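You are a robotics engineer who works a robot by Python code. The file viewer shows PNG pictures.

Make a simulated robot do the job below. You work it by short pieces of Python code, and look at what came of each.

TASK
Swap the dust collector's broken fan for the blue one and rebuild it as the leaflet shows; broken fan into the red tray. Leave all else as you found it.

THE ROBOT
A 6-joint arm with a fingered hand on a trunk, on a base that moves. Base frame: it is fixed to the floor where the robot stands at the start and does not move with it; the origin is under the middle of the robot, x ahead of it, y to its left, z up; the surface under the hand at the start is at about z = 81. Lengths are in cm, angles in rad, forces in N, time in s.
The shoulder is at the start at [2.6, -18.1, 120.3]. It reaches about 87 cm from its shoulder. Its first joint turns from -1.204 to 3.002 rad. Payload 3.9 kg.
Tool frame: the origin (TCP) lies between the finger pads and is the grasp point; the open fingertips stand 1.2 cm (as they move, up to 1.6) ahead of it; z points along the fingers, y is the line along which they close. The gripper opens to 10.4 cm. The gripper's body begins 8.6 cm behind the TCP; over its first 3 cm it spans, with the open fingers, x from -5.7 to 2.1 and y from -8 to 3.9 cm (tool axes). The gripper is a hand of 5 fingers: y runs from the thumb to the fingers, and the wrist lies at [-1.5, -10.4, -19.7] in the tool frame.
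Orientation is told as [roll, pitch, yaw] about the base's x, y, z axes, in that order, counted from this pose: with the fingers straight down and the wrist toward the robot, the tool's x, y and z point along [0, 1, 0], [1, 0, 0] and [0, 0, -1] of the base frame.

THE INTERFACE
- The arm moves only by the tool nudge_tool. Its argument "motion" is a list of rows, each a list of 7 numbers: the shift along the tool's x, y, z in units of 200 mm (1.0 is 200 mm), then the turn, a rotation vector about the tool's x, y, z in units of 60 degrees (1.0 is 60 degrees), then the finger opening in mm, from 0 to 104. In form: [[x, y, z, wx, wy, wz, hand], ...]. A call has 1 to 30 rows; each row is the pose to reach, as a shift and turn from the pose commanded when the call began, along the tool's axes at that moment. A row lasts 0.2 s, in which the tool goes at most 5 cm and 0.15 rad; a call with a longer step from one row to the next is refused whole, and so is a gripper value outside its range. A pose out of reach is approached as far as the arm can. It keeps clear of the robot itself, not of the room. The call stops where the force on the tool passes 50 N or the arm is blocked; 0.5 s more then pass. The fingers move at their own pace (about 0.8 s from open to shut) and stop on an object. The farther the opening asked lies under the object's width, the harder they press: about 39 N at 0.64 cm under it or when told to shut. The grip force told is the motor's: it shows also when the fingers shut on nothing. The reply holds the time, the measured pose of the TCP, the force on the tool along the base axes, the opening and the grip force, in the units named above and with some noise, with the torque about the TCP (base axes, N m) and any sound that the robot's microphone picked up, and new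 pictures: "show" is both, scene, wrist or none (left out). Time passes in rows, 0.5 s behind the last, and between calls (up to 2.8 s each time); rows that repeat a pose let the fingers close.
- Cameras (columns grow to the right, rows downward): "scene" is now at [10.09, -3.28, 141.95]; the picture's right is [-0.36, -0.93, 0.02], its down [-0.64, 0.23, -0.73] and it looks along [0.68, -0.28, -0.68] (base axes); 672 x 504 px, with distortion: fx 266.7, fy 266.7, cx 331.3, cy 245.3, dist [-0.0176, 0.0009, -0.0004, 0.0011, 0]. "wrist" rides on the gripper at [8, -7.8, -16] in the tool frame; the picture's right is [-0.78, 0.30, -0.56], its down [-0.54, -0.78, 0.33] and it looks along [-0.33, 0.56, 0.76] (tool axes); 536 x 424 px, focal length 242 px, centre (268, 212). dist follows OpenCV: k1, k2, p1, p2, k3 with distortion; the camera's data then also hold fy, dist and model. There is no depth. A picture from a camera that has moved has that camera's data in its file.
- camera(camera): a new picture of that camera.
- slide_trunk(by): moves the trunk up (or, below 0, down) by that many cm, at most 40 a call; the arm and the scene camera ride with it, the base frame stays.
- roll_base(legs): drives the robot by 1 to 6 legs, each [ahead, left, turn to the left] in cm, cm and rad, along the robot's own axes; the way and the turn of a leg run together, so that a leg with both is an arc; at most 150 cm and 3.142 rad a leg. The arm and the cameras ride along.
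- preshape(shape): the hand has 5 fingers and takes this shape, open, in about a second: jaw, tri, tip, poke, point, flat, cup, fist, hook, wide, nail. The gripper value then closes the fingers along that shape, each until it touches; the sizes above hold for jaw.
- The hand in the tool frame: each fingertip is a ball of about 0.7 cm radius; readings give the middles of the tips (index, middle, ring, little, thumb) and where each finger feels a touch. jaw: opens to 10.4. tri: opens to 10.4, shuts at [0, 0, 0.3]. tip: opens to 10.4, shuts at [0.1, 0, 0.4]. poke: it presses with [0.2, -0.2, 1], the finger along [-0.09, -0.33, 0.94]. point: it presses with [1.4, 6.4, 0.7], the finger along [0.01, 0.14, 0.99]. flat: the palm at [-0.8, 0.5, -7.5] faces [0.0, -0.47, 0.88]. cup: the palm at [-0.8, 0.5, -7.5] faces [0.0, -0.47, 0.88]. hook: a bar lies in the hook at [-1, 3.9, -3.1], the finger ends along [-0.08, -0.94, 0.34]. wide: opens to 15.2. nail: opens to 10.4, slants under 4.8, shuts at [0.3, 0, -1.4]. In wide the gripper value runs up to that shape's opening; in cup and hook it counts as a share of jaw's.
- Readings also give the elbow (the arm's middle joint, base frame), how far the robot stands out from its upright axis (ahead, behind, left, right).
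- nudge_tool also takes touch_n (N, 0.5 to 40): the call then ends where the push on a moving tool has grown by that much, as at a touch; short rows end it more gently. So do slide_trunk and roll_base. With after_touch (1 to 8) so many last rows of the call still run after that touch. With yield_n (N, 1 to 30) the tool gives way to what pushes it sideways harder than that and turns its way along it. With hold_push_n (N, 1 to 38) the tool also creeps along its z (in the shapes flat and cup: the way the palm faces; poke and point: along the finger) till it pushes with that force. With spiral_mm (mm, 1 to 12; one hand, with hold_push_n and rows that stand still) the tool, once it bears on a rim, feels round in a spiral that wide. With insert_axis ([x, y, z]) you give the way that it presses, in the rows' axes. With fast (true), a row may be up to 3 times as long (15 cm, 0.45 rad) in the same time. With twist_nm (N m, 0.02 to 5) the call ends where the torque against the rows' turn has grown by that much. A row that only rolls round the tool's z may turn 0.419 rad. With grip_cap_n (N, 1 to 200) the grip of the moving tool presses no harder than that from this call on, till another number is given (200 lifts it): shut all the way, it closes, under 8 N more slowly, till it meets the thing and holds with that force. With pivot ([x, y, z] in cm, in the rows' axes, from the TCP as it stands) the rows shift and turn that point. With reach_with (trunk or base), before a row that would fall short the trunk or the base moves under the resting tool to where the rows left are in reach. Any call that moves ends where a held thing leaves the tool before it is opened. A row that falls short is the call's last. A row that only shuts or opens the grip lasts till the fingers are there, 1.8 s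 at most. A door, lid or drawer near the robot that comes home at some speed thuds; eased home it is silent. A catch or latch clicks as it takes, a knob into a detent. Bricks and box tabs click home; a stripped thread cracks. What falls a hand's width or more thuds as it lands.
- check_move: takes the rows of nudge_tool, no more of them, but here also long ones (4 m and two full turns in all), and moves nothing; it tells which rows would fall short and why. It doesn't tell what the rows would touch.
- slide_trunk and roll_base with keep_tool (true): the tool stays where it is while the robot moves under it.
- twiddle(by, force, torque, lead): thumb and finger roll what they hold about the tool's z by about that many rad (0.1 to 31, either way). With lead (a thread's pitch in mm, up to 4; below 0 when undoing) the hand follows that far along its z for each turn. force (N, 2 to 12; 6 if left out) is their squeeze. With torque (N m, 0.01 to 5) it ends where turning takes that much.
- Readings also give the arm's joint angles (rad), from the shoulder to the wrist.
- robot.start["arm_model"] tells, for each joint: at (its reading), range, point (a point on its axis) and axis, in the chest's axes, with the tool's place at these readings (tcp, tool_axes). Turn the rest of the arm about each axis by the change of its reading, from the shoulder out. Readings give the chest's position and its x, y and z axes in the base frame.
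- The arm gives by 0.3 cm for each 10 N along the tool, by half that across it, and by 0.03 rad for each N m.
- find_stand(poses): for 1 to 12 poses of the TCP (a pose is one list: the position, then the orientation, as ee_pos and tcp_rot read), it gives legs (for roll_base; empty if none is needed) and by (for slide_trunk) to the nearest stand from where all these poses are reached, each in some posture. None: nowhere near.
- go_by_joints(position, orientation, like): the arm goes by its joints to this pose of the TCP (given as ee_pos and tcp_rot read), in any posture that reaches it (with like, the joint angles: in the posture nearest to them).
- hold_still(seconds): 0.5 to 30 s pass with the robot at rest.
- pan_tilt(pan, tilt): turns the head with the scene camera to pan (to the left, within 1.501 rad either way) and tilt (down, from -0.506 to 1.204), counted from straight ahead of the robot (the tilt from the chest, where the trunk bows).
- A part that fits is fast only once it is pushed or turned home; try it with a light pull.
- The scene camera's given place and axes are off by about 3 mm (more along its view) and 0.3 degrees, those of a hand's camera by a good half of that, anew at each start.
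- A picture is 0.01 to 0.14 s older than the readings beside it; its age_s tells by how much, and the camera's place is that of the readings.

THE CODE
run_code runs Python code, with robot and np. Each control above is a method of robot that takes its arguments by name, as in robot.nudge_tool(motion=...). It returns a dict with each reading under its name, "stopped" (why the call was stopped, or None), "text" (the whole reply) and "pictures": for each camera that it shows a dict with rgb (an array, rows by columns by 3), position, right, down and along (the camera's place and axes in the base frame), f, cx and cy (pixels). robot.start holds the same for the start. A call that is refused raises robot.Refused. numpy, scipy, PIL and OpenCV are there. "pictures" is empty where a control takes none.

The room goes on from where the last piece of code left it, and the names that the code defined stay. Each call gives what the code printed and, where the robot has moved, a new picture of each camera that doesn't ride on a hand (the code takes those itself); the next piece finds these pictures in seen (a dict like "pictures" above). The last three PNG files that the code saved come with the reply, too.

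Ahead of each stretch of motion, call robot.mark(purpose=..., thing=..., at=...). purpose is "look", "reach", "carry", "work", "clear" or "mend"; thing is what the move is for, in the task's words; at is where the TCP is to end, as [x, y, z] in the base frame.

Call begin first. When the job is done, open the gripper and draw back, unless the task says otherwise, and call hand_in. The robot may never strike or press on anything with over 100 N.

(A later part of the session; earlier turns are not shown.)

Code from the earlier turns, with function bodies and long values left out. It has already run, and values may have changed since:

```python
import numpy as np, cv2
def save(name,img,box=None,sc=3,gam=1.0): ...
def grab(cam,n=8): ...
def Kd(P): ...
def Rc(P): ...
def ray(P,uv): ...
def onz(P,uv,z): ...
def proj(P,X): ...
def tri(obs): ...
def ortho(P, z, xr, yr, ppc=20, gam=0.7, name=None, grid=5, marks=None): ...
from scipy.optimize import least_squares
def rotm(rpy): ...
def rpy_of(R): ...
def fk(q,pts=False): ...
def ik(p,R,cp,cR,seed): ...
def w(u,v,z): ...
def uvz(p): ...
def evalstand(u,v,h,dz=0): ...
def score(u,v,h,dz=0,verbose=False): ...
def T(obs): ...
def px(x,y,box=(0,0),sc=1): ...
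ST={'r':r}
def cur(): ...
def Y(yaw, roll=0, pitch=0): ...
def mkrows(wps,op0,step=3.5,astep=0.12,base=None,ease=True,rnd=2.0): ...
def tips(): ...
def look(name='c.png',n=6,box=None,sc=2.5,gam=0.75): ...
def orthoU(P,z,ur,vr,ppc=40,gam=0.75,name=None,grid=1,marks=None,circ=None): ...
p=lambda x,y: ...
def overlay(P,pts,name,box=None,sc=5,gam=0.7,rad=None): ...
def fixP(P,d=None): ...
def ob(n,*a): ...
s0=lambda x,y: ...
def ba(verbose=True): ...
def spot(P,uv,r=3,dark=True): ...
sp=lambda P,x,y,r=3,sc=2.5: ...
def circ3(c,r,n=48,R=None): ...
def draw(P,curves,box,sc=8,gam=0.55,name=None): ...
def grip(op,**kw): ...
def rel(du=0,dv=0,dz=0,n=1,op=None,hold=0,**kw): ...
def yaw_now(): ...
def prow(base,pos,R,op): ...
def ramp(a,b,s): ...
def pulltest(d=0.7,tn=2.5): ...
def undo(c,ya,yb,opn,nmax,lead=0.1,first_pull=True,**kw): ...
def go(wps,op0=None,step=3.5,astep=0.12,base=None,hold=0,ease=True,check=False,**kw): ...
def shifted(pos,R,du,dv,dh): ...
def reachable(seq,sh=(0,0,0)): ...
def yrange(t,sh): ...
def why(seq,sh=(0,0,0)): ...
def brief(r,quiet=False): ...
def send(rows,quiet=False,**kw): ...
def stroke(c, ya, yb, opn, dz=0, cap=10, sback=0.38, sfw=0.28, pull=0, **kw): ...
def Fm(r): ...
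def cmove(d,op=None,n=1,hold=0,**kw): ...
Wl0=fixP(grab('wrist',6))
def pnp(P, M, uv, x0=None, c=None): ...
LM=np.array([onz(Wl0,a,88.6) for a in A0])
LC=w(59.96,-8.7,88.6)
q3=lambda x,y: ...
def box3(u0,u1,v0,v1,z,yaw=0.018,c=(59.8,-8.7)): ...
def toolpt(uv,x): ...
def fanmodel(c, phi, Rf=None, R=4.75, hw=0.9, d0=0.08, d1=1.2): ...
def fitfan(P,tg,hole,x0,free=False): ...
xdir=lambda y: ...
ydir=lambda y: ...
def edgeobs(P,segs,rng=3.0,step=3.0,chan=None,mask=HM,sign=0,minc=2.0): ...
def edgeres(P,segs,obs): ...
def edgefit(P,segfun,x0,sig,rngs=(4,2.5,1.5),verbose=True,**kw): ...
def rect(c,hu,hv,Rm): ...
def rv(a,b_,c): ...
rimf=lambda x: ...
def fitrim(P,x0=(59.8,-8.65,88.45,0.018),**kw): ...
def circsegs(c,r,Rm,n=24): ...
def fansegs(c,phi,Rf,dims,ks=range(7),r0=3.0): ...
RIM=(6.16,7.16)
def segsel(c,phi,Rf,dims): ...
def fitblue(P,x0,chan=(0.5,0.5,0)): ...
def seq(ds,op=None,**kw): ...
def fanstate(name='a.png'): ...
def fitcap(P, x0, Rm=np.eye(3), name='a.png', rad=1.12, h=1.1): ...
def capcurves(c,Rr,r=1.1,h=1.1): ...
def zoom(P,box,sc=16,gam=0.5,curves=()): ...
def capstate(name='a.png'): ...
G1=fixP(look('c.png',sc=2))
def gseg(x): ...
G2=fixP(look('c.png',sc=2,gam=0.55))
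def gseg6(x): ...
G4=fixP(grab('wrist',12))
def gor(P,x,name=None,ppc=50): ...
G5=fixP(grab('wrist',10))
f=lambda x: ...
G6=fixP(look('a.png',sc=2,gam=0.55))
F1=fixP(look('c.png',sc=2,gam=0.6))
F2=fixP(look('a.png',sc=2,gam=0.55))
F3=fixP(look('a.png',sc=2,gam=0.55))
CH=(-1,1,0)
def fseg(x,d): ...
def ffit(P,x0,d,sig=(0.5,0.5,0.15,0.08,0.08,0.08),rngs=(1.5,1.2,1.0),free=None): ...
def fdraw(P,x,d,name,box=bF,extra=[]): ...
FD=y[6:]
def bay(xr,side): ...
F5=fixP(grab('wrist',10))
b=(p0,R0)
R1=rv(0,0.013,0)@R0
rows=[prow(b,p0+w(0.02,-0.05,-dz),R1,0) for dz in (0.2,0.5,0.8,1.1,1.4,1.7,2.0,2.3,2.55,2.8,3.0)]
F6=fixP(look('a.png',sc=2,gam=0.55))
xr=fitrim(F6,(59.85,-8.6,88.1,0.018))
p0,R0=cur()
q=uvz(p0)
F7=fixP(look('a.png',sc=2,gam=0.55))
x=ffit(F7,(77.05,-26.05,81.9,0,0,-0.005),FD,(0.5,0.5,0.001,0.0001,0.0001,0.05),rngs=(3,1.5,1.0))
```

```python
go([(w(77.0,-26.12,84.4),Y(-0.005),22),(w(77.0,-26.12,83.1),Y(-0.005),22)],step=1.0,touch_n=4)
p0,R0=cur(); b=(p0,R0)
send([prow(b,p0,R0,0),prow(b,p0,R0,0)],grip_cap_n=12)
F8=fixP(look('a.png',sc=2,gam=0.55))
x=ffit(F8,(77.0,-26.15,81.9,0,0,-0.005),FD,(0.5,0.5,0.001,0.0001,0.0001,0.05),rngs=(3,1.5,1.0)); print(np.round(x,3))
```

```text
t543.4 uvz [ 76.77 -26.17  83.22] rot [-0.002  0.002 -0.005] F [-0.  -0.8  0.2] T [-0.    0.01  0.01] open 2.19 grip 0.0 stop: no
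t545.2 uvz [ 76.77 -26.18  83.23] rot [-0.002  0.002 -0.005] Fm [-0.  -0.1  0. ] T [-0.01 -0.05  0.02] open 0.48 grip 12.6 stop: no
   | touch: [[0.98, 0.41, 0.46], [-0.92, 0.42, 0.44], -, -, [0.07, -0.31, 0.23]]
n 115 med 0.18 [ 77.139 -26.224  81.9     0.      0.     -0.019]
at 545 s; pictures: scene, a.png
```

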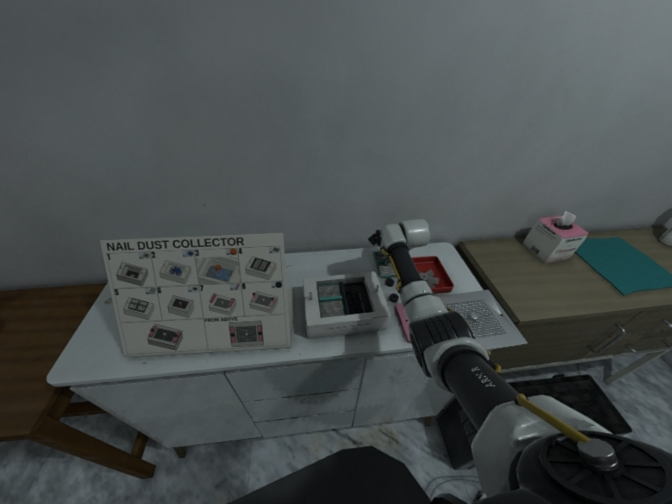

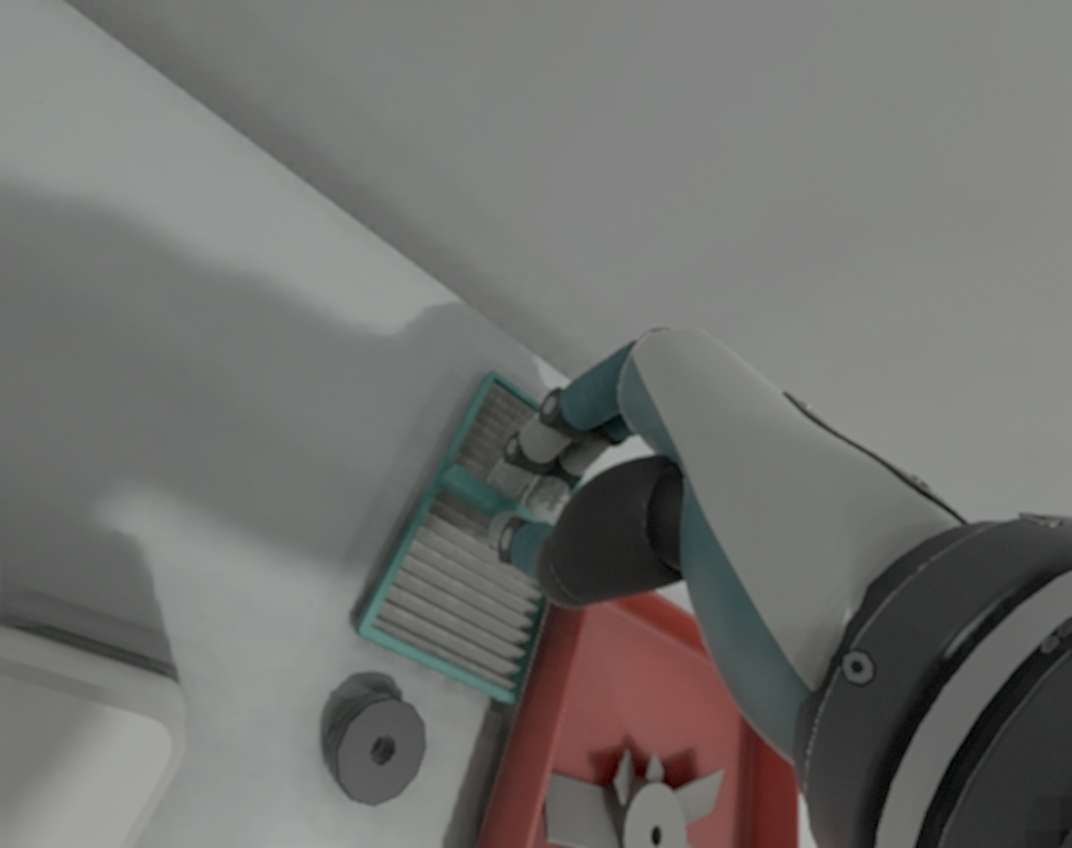

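```python
robot.mark(purpose='carry',thing='right filter',at=list(w(59.9,-12.35,88.1)))
p0,R0=cur(); q=uvz(p0); ST['op']=0
go([(w(q[0],q[1]+0.5,85),R0,0),(w(q[0]-0.3,q[1]+2,90.5),Y(0),0),(w(73,-17,93.5),Y(0.01),0),(w(62,-12.4,93.5),Y(0.025),0),(w(59.85,-12.3,92.5),Y(0.025),0),(w(59.85,-12.3,90.9),Y(0.025),0)],step=2.8,hold=1)
F9=fixP(grab('wrist',10)); q=uvz(cur()[0])
xr=fitrim(F9,(59.9,-8.55,88.1,0.018)); print(np.round(xr,3),bay(xr,-1))
x=ffit(F9,(q[0]+0.1,q[1],q[2]-1.3,0,0.02,0.018),FD,rngs=(3,1.5,1.0)); print(np.round(x,3))
bG=(150,150,300,375)
fdraw(F9,x,FD,'b.png',box=bG,extra=[np.array([s[0] for s in rect(w(*xr[:3]),*RIM,rv(0,0,xr[3]))])])
save('a.png',F9['rgb'],None,2,0.55)
```

```text
t548.4 uvz [ 60.   -12.14  90.87] rot [ 0.007 -0.001  0.024] F [-0.2  0.5  0.3] T [-0.02 -0.04  0.04] open 0.49 grip 11.6 stop: no
   | touch: [[0.76, 0.25, 0.3], [-1.0, 0.34, 0.33], -, -, [-0.09, -0.49, 0.27]]
n 148 med 0.11 [59.886 -8.618 88.063  0.018] [ 59.953 -12.372]
n 73 med 0.14 [ 60.084 -12.066  89.736  -0.03   -0.096   0.069]
at 548 s; pictures: scene, b.png, a.png
```

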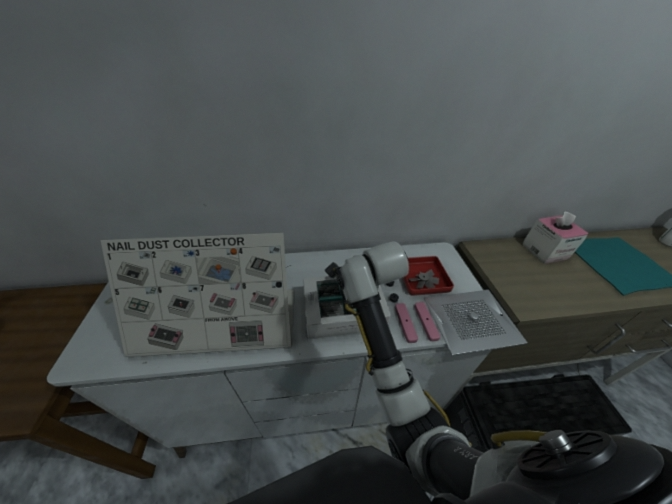

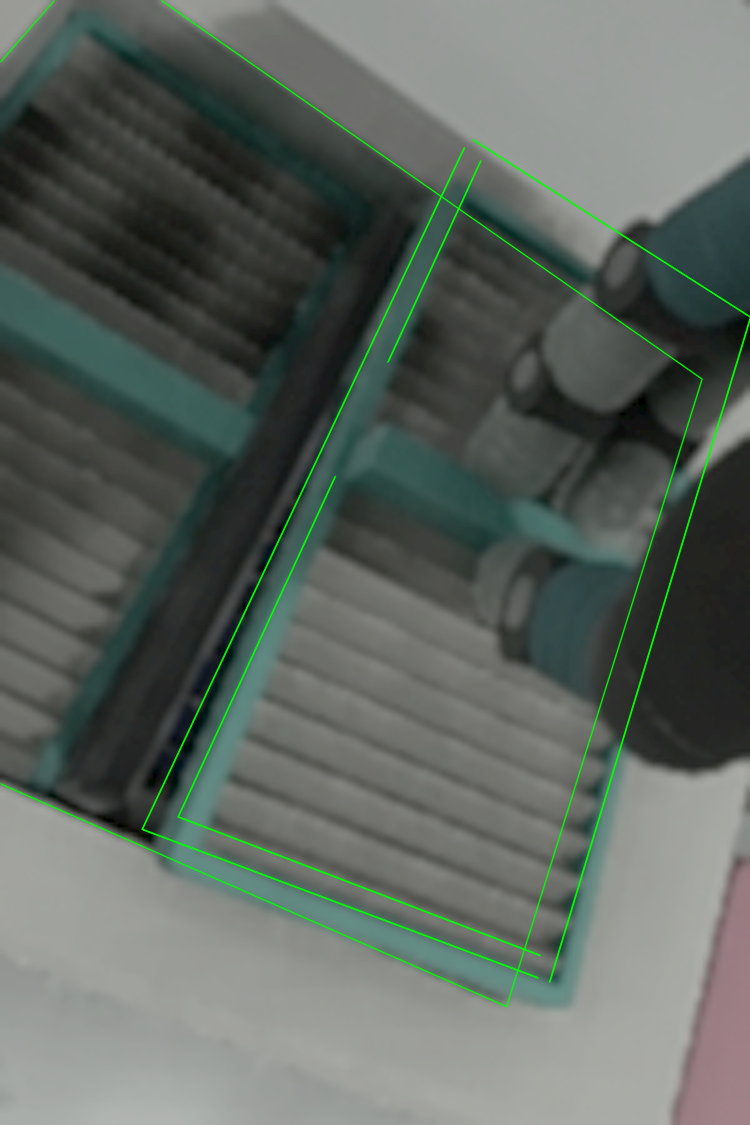

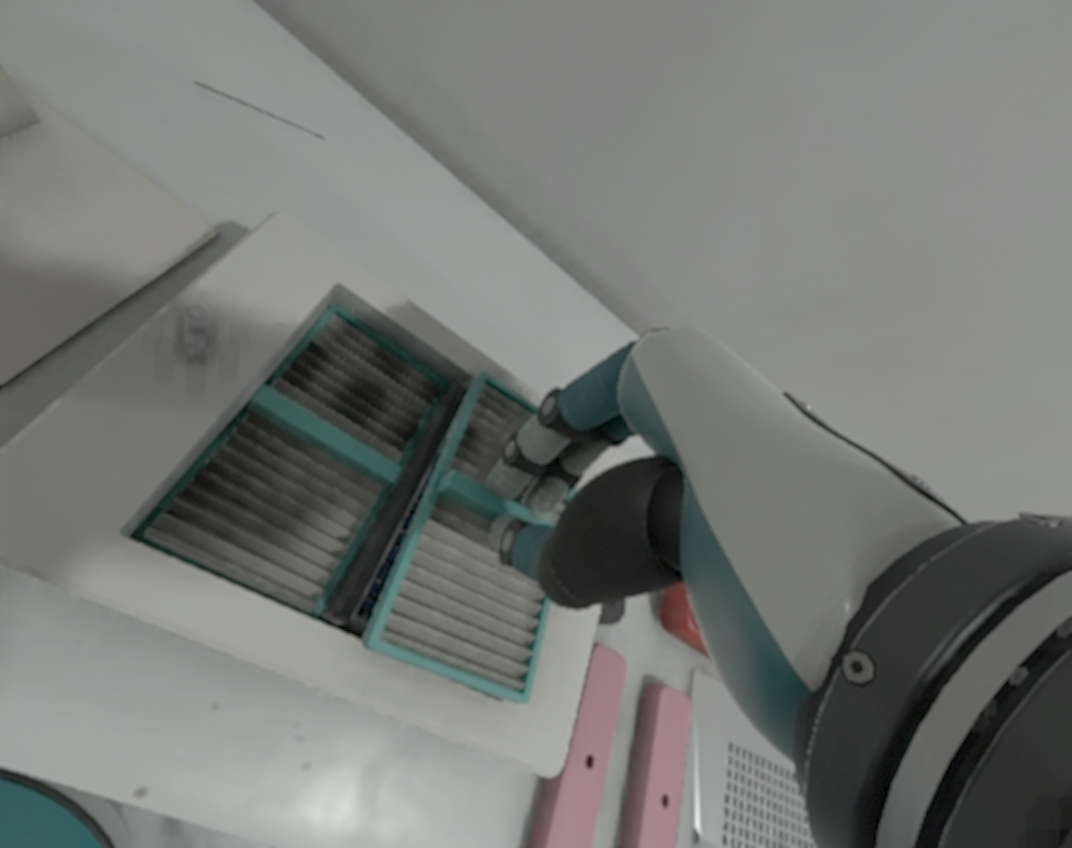

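```python
hu,hv,t_,fw=FD
Mf=np.array([w(hu-fw,hv-fw,0),w(-hu+fw,hv-fw,0),w(-hu+fw,-hv+fw,0),w(-hu,-hv,0),w(hu,hv,0)])
uvp=[px(458,200,bG,5),px(203,850,bG,5),px(560,975,bG,5),px(574,1008,bG,5),px(453,178,bG,5)]
f=lambda x: np.r_[(proj(F9,w(*x[:3])+(rv(*x[3:])@Mf.T).T)-np.array(uvp)).ravel()/0.6,(x[2]-89.6)/0.15,x[3]/0.04,x[4]/0.04]
x0=least_squares(f,(60,-12.1,89.6,0,0,0.05)).x; print(np.round(x0,3))
x=ffit(F9,x0,FD,rngs=(1.5,1.2,1.0)); print(np.round(x,3))
fdraw(F9,x,FD,'b.png',box=bG)
```

```text
[ 59.863 -12.356  89.379   0.009   0.026   0.085]
n 122 med 0.1 [ 59.766 -12.248  89.635   0.026   0.036   0.074]
at 548 s; pictures: b.png
```

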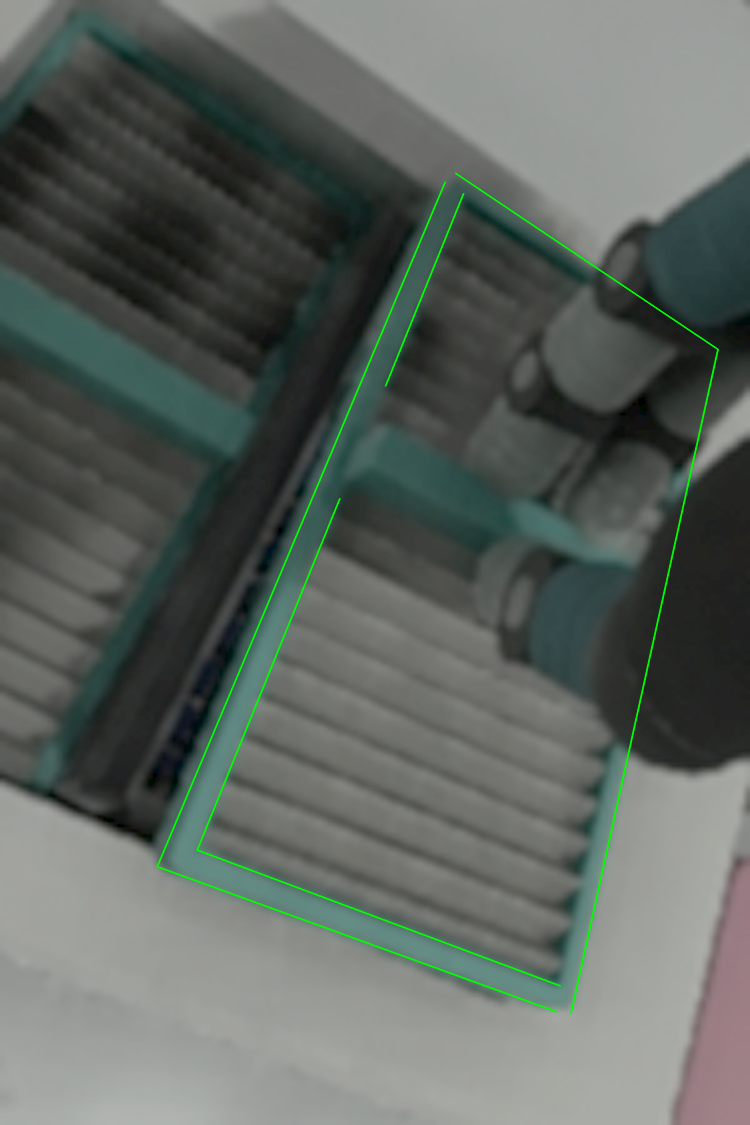

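```python
p0,R0=cur(); b=(p0,R0)
R1=rv(-0.015,-0.03,-0.056)@R0
c=p0+w(0.13,-0.1,-0.3)
send([prow(b,p0+w(0.13,-0.1,-0.1),R1,0),prow(b,c,R1,0),prow(b,c,R1,0)],touch_n=3)
F10=fixP(grab('wrist',10)); q=uvz(cur()[0])
xr=fitrim(F10,(59.9,-8.6,88.1,0.018)); print(np.round(xr,3),bay(xr,-1))
p1,R1=cur(); dR=R1@R0.T
xi=np.r_[uvz(p1+dR@(w(*x[:3])-p0)),0.01,0.006,0.018]
x2=ffit(F10,xi,FD,rngs=(2,1.2,1.0)); print(np.round(x2,3))
fdraw(F10,x2,FD,'b.png',box=bG,extra=[np.array([s[0] for s in rect(w(*xr[:3]),*RIM,rv(0,0,xr[3]))])])
```

```text
t549.3 uvz [ 60.19 -12.2   90.78] rot [-0.015 -0.036 -0.028] F [ 0.3 -0.1 -0.7] T [-0.02 -0.01 -0.01] open 0.48 grip 11.6 stop: no
   | touch: [[0.79, 0.09, 0.33], [-1.06, 0.35, 0.27], -, -, [-0.06, -0.49, 0.35]]
n 165 med 0.09 [59.942 -8.689 88.064  0.017] [ 60.005 -12.443]
n 110 med 0.18 [ 59.997 -12.365  89.445  -0.006  -0.003   0.039]
at 549 s; pictures: scene, b.png
```

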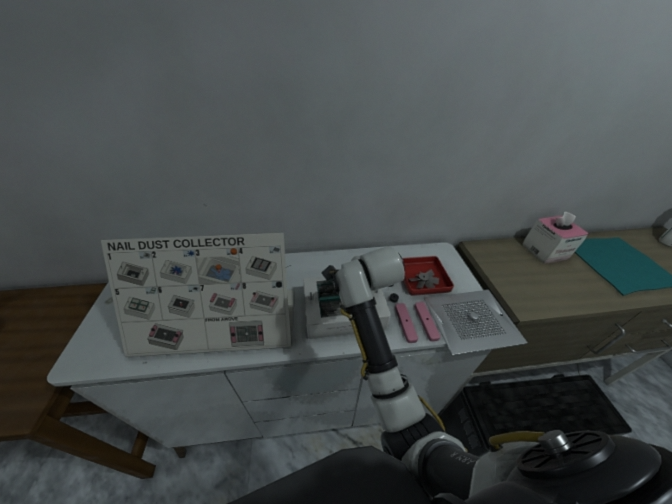

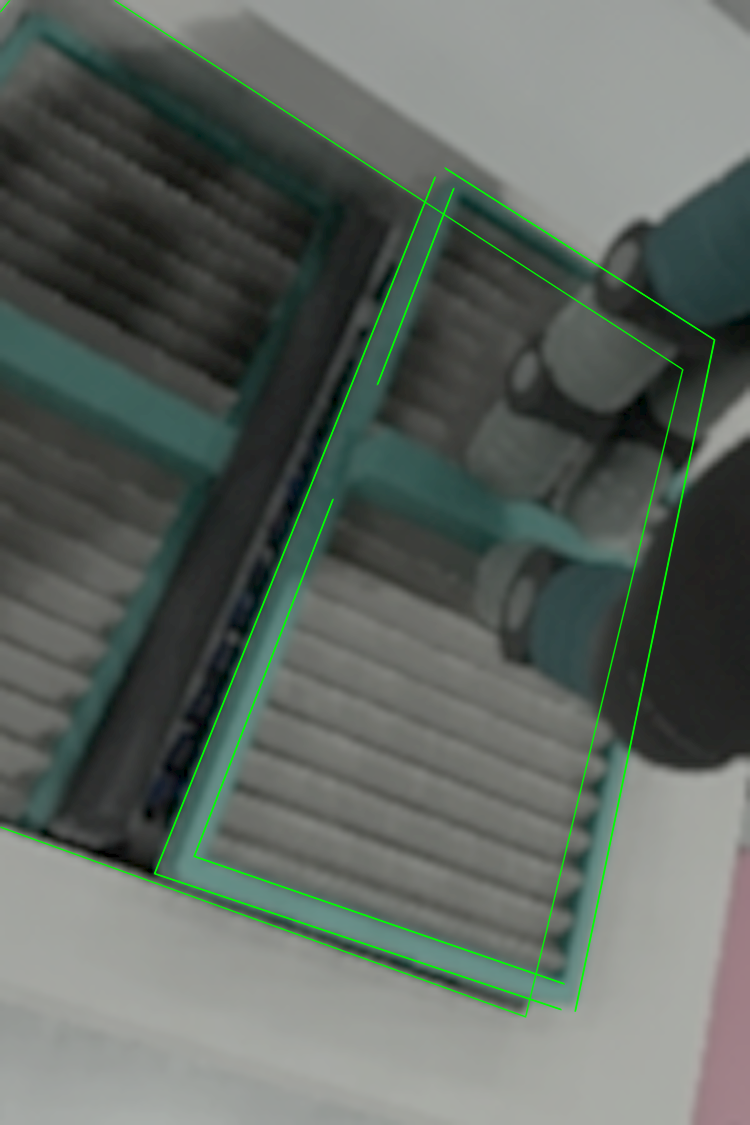

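```python
def ffit2(P,x0,d,sig=(0.5,0.5,0.12,0.04,0.04,0.08),rngs=(2.5,1.8,1.3),free=None):
    x0=np.array(x0,float); sig=np.array(sig,float)
    if free is not None: x0=np.r_[x0,d]; sig=np.r_[sig,free]; sf=lambda y:fseg(y[:6],y[6:])
    else: sf=lambda y:fseg(y,d)
    x=x0.copy()
    for rg in rngs:
        segs=sf(x); cpx=proj(P,w(*x[:3]))[0]; obs=[]
        for si,s in enumerate(segs):
            a,b_=proj(P,np.array(s)); dd=(b_-a)/np.linalg.norm(b_-a); nr=np.array([-dd[1],dd[0]])
            inward=np.sign(nr@(cpx-(a+b_)/2)); sg=inward if si<4 else -inward
            obs+=[(si,)+o[1:] for o in edgeobs(P,[s],rg,chan=CH,sign=sg,minc=1.5)]
        x=least_squares(lambda y:np.r_[edgeres(P,sf(y),obs)/0.3,(y-x0)/sig],x,loss='cauchy').x
    e=edgeres(P,sf(x),obs); print('n',len(obs),'med',np.round(np.median(np.abs(e)),2),end=' '); return x
y=ffit2(F3,(77.04,-18.4,81.9,0,0,-0.011),FD,(0.5,0.5,0.001,0.0001,0.0001,0.05),free=(0.2,0.2,0.3,0.05)); print(np.round(y,3))
print(np.round(ffit2(F5,(59.71,-4.82,89.5,0,0.02,0.017),FD),3))
print(np.round(ffit2(F9,x,FD),3))
x2=ffit2(F10,x2,FD); print(np.round(x2,3))
fdraw(F10,x2,FD,'b.png',box=bG,extra=[np.array([s[0] for s in rect(w(*xr[:3]),*RIM,rv(0,0,xr[3]))])])
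```

```text
n 156 med 0.11 [ 77.04  -18.394  81.9     0.      0.     -0.011   6.082   3.286   0.356   0.295]
n 157 med 0.19 [59.711 -4.813 89.636  0.003  0.029  0.018]
n 152 med 0.18 [ 59.737 -12.14   89.761   0.053   0.058   0.077]
n 144 med 0.14 [ 59.999 -12.429  89.425   0.036   0.003   0.046]
at 549 s; pictures: b.png
```

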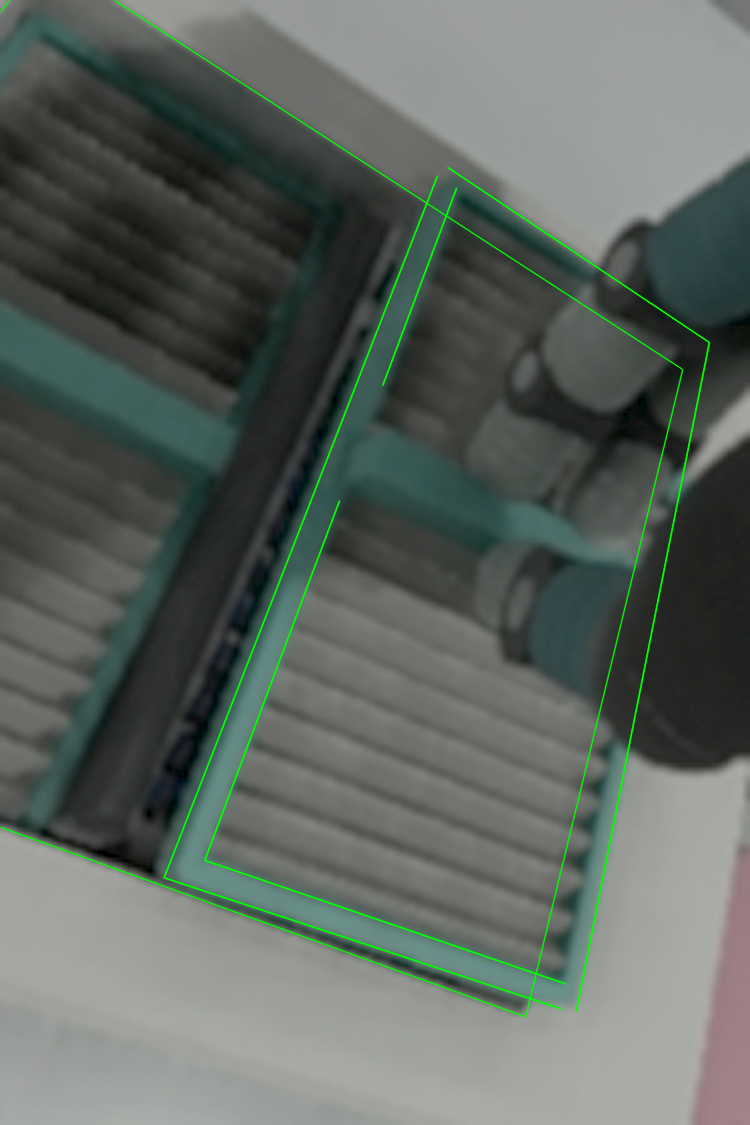

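```python
p0,R0=cur(); b=(p0,R0); R1=rv(0,0,-0.028)@R0
rows=[prow(b,p0+w(0,0,-dz),R1,0) for dz in (0.05,0.25,0.5,0.8,1.1,1.4,1.7,2.0,2.3,2.55,2.8,3.0)]
send(rows,touch_n=2.5)
F11=fixP(look('a.png',sc=2,gam=0.55))
q=uvz(cur()[0]); xr=fitrim(F11,(59.85,-8.6,88.1,0.018)); print(np.round(xr,3),bay(xr,-1))
```

```text
t552.4 uvz [ 60.02 -12.2   88.  ] rot [-0.012 -0.033 -0.058] F [-0.1  0.7  0. ] T [-0.    0.03  0.01] open 0.57 grip 12.1 stop: stopped in row 12: the force on the tool changed by as much 
   | touch: [[0.84, 0.32, 0.32], [-0.9, 0.4, 0.37], -, -, [-0.08, -0.52, 0.3]]
n 191 med 0.08 [59.779 -8.51  88.041  0.02 ] [ 59.854 -12.264]
at 552 s; pictures: scene, a.png
```

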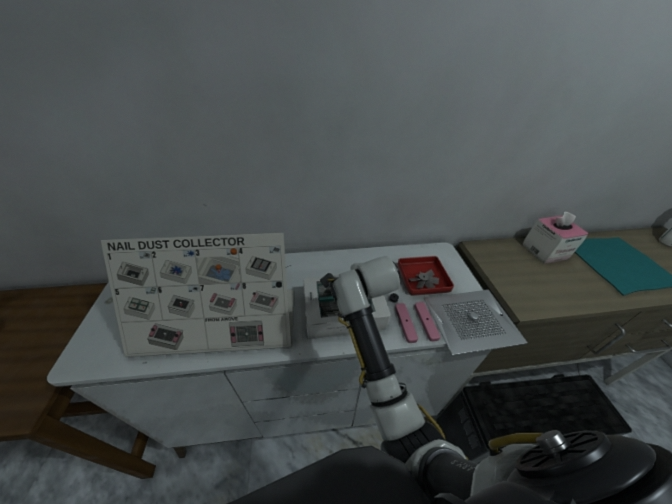

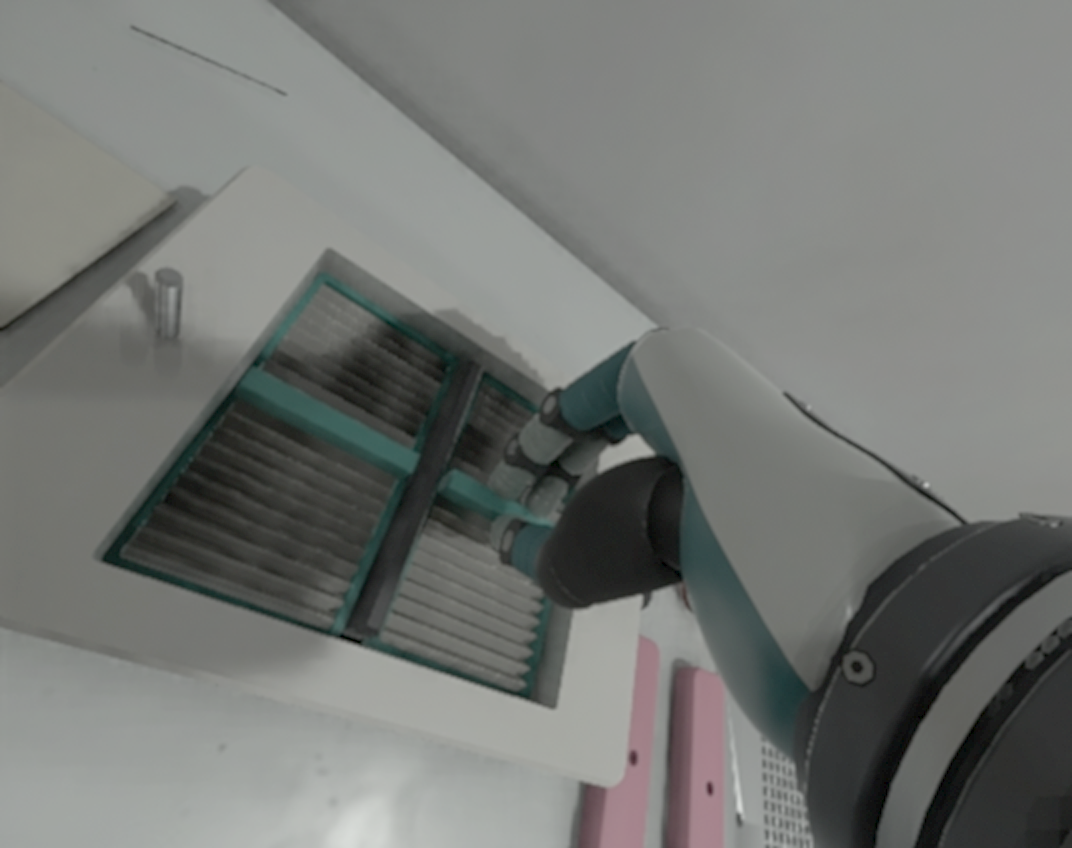

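```python
robot.mark(purpose='clear',thing='right filter',at=list(w(60,-12.2,91)))
p0,R0=cur(); q=uvz(p0)
go([(p0,R0,22)],hold=1)
robot.mark(purpose='reach',thing='grille',at=list(w(52.6,-44.9,82.75)))
go([(w(q[0],q[1],90.5),Y(-0.04),22),(w(59.5,-14,93.6),Y(0.3),26),(w(57.5,-24,93.6),Y(0.95),32),(w(54,-38,91.5),Y(1.35),38),(w(52.6,-44.9,87.5),Y(1.45),38)],astep=0.14)
L1=fixP(look('c.png',sc=2,gam=0.8))
orthoU(L1,81.5,(41,64),(-57,-32),36,0.8,'o.png')
print(uvz(L1['position']))
print(np.round([uvz(m) for m in LM],2), uvz(LC))
save('d.png',Wl0['rgb'],None,2,0.7)
```

```text
t553.8 uvz [ 60.14 -12.32  87.95] rot [-0.013 -0.033 -0.056] Fm [-0.1 -0.1  0. ] T [-0.01 -0.02 -0.01] open 2.46 grip 0.1 stop: no
t557.6 uvz [ 52.51 -44.81  87.42] rot [-0.002 -0.003  1.447] F [-0.1 -0.2  0.2] T [-0.03 -0.01 -0.01] open 3.86 grip 0.1 stop: no
[ 43.967 -51.655 103.422]
[[ 50.7    1.67  88.6 ]
 [ 50.92 -19.32  88.6 ]
 [ 54.18  -2.34  88.6 ]
 [ 54.33 -15.1   88.6 ]
 [ 65.12 -14.96  88.6 ]
 [ 59.69 -17.67  88.6 ]
 [ 59.5    0.19  88.6 ]] [59.96 -8.7  88.6 ]
at 558 s; pictures: scene, c.png, o.png, d.png
```

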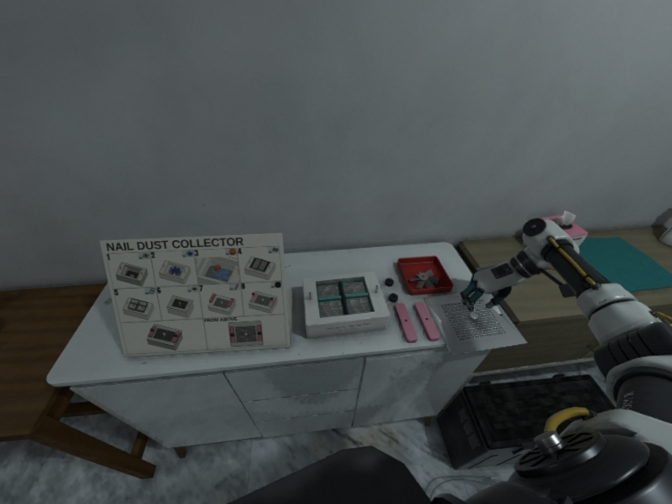

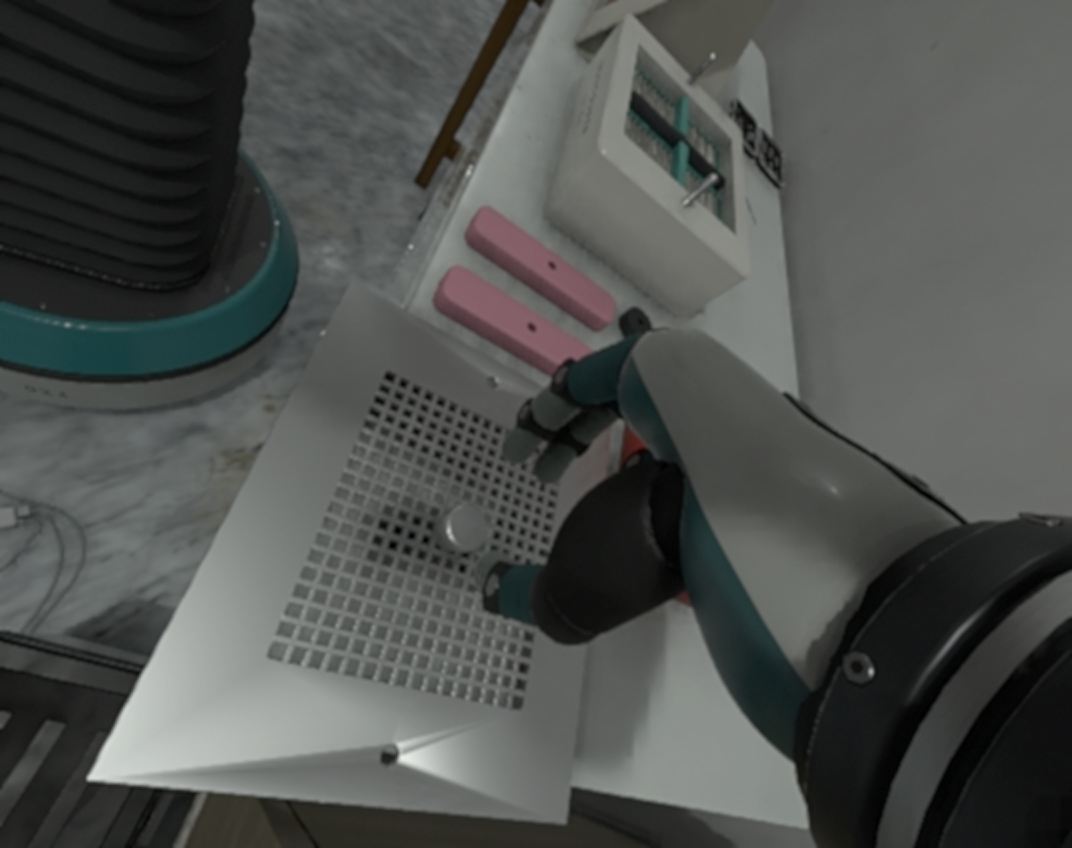

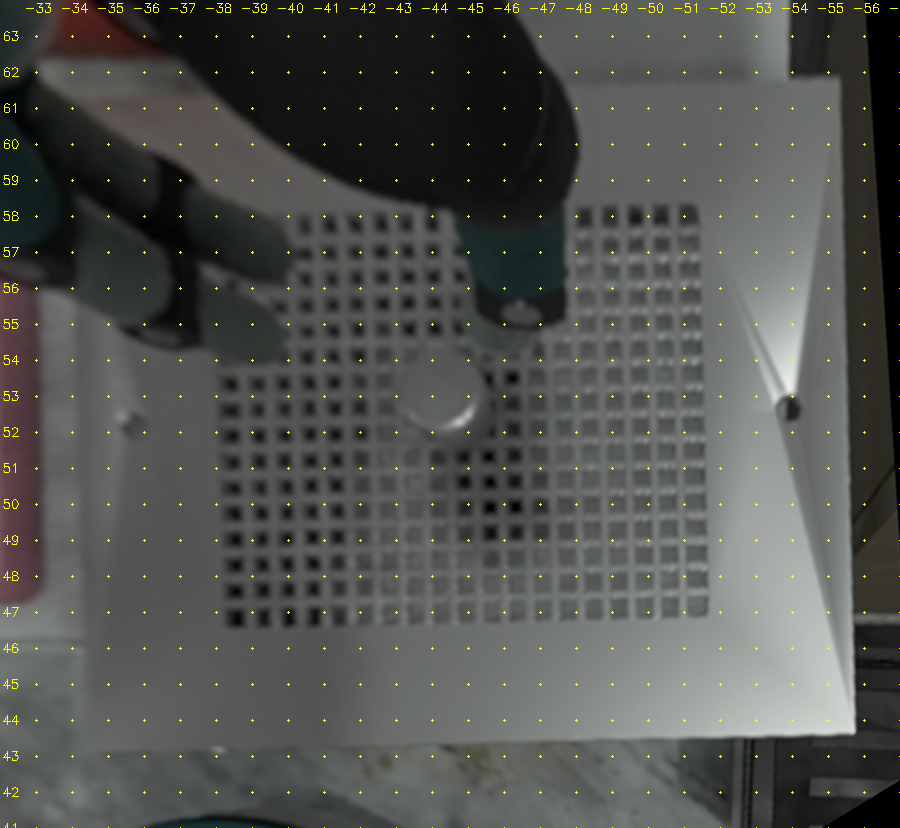

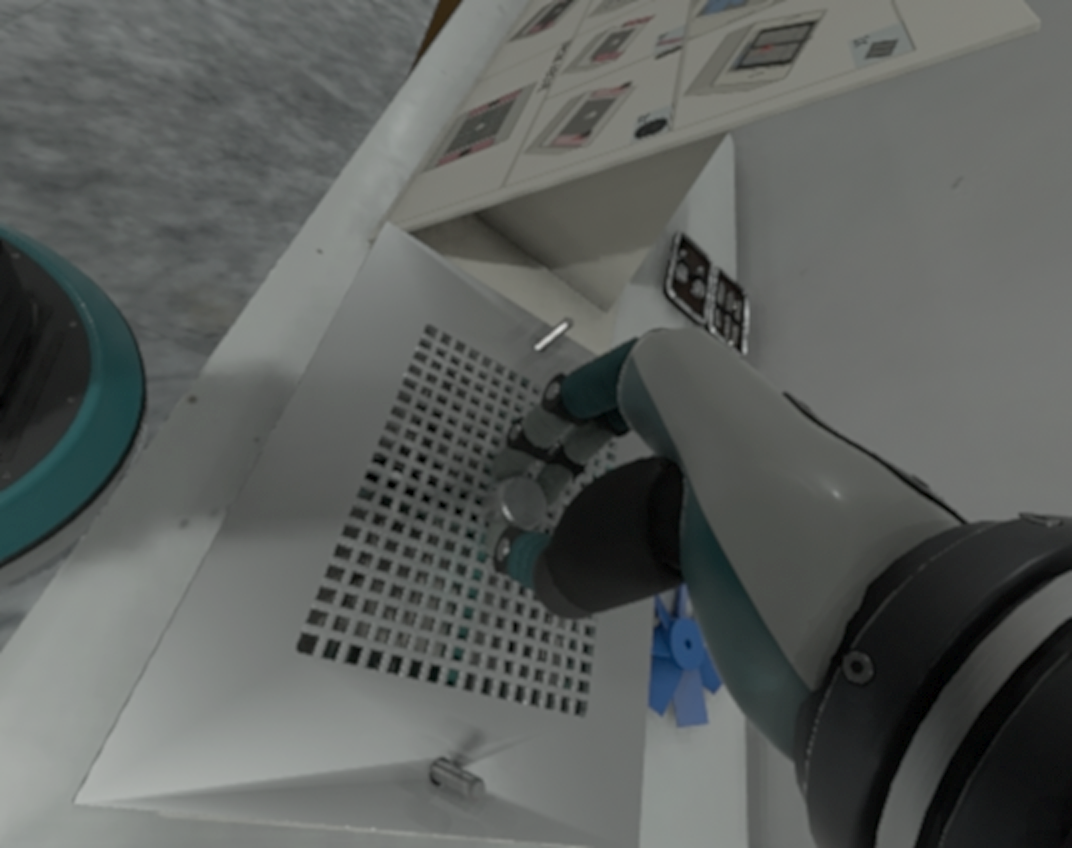

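```python
L1=fixP(grab('wrist',12))
go([(w(52.52,-44.75,84.8),Y(1.45),37),(w(52.52,-44.75,82.85),Y(1.45),37)],step=1.0,touch_n=4)
L2=fixP(look('c.png',n=12,sc=2,gam=0.8))
orthoU(L2,82.95,(48,57),(-49,-40),70,0.8,'o.png'); tips()
```

```text
t560.4 uvz [ 52.61 -44.92  83.01] rot [ 0.    -0.002  1.455] F [ 0.1  0.  -1.1] T [ 0.01 -0.03  0.03] open 3.86 grip 0.0 stop: no
tips [[0.93, 2.56, 0.47], [-0.92, 2.62, 0.41], [-2.44, -0.67, -5.64], [-3.72, -0.96, -6.22], [-0.09, -2.66, 0.18]] q [0.278, 1.042, 0.0, 0.997, 1.63, -1.599, -1.705] trunk [-35.9, 9.8]
at 560 s; pictures: scene, c.png, o.png
```

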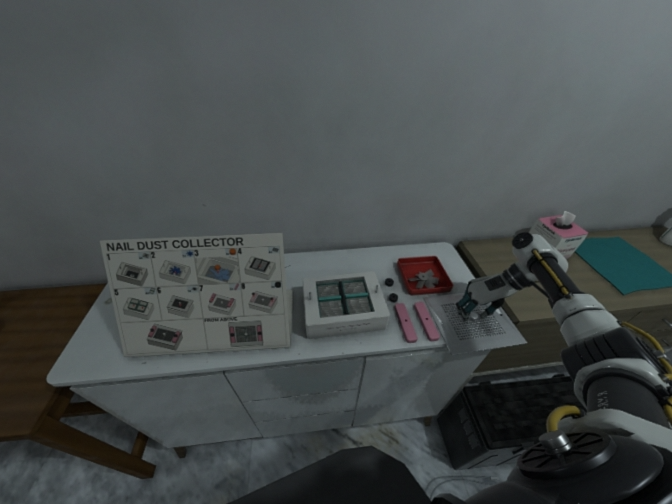

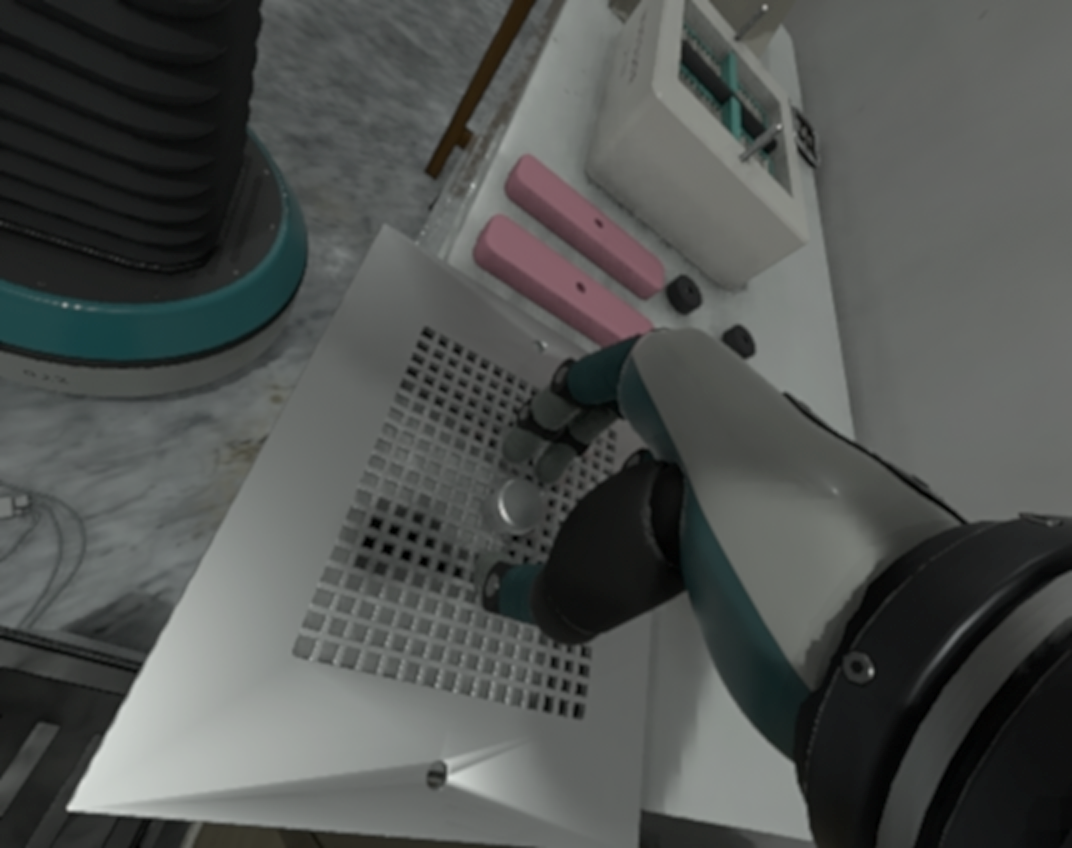

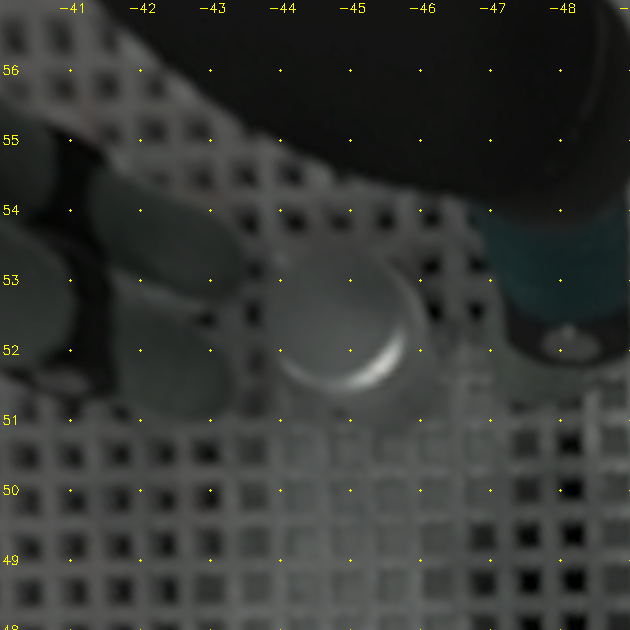

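```python
p0,R0=cur(); b=(p0,R0)
c=p0+w(-0.08,0.05,-0.15)
send([prow(b,c,R0,37),prow(b,c,R0,0),prow(b,c,R0,0)],grip_cap_n=22)
L3=fixP(look('c.png',n=12,sc=2,gam=0.8)); tips()
```

```text
t563.1 uvz [ 52.51 -44.73  82.75] rot [ 0.    -0.002  1.455] Fm [ 0.3  0.3 -0. ] T [ 0.01 -0.04 -0.01] open 1.2 grip 20.7 stop: no
   | touch: [[0.69, 1.04, 0.35], [-0.62, 0.77, 0.51], -, -, [0.08, -1.11, 0.15]]
tips [[0.89, 1.21, 0.41], [-0.72, 1.06, 0.33], [-2.46, -0.55, -6.56], [-3.63, -0.51, -6.98], [0.1, -1.36, 0.19]] q [0.265, 1.044, 0.0, 1.009, 1.639, -1.588, -1.698] trunk [-35.9, 9.8]
at 563 s; pictures: scene, c.png
```

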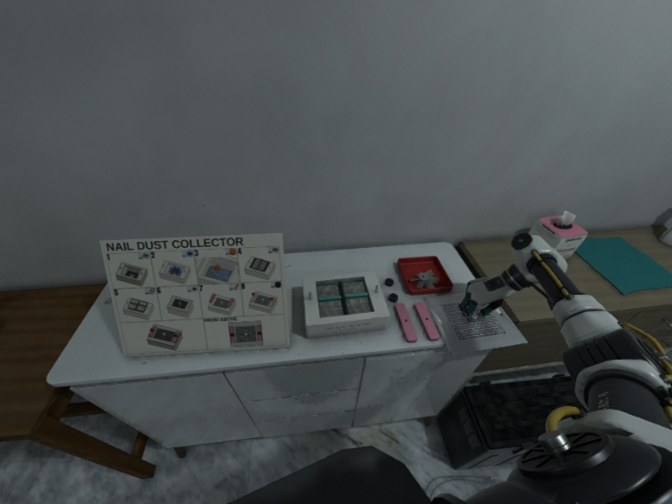

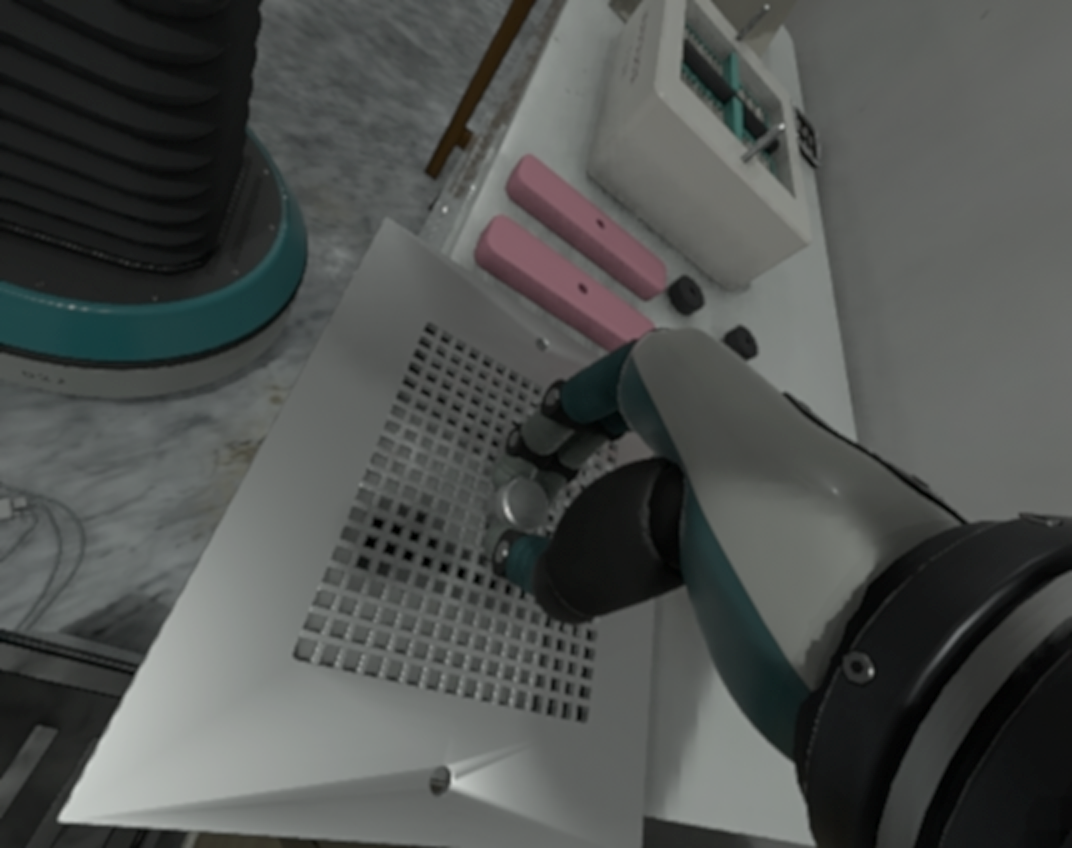

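```python
for nm,P_ in (('G1',G1),('G2',G2),('G4',G4),('G5',G5),('G6',G6),('L1',L1),('L2',L2)):
    print(nm,np.round(uvz(P_['position']),2))
def gray(P,g=0.7):
    return cv2.cvtColor((255*(P['rgb']/255.)**g).astype(np.uint8),cv2.COLOR_RGB2GRAY)
# leaflet plane from its corners in G1, G4, G6, G2
obsA=[(G1,(553/2,190/2)),(G4,(399/2,266/2)),(G6,(408/2,221/2)),(G2,(575/2,104/2))]
obsB=[(G1,(973/2,67/2)),(G4,(1015/2,123/2))]
A_=T(obsA); B_=T(obsB); print(A_,B_)
save('a.png',G4['rgb'],(180,0,536,200),3.5,0.7)
save('b.png',G1['rgb'],(250,0,536,180),4,0.7)
```

```text
G1 [ 45.09 -35.85 107.62]
G2 [ 44.88 -35.16 100.93]
G4 [ 51.8  -16.43 107.27]
G5 [ 51.73 -15.95 106.38]
G6 [ 51.64 -16.03 103.49]
L1 [ 43.97 -51.66 103.42]
L2 [ 43.87 -51.96  98.93]
[50.33  6.68 81.59] [(-0.1, -1.5), (-0.5, -1.1), (0.5, 2.5), (0.3, 0.9)]
[ 64.39   4.89 107.4 ] [(-0.1, 0.1), (0.1, -0.1)]
[ 48.961 -13.45   81.587] [ 61.212 -20.569 107.405]
at 563 s; pictures: a.png, b.png
```

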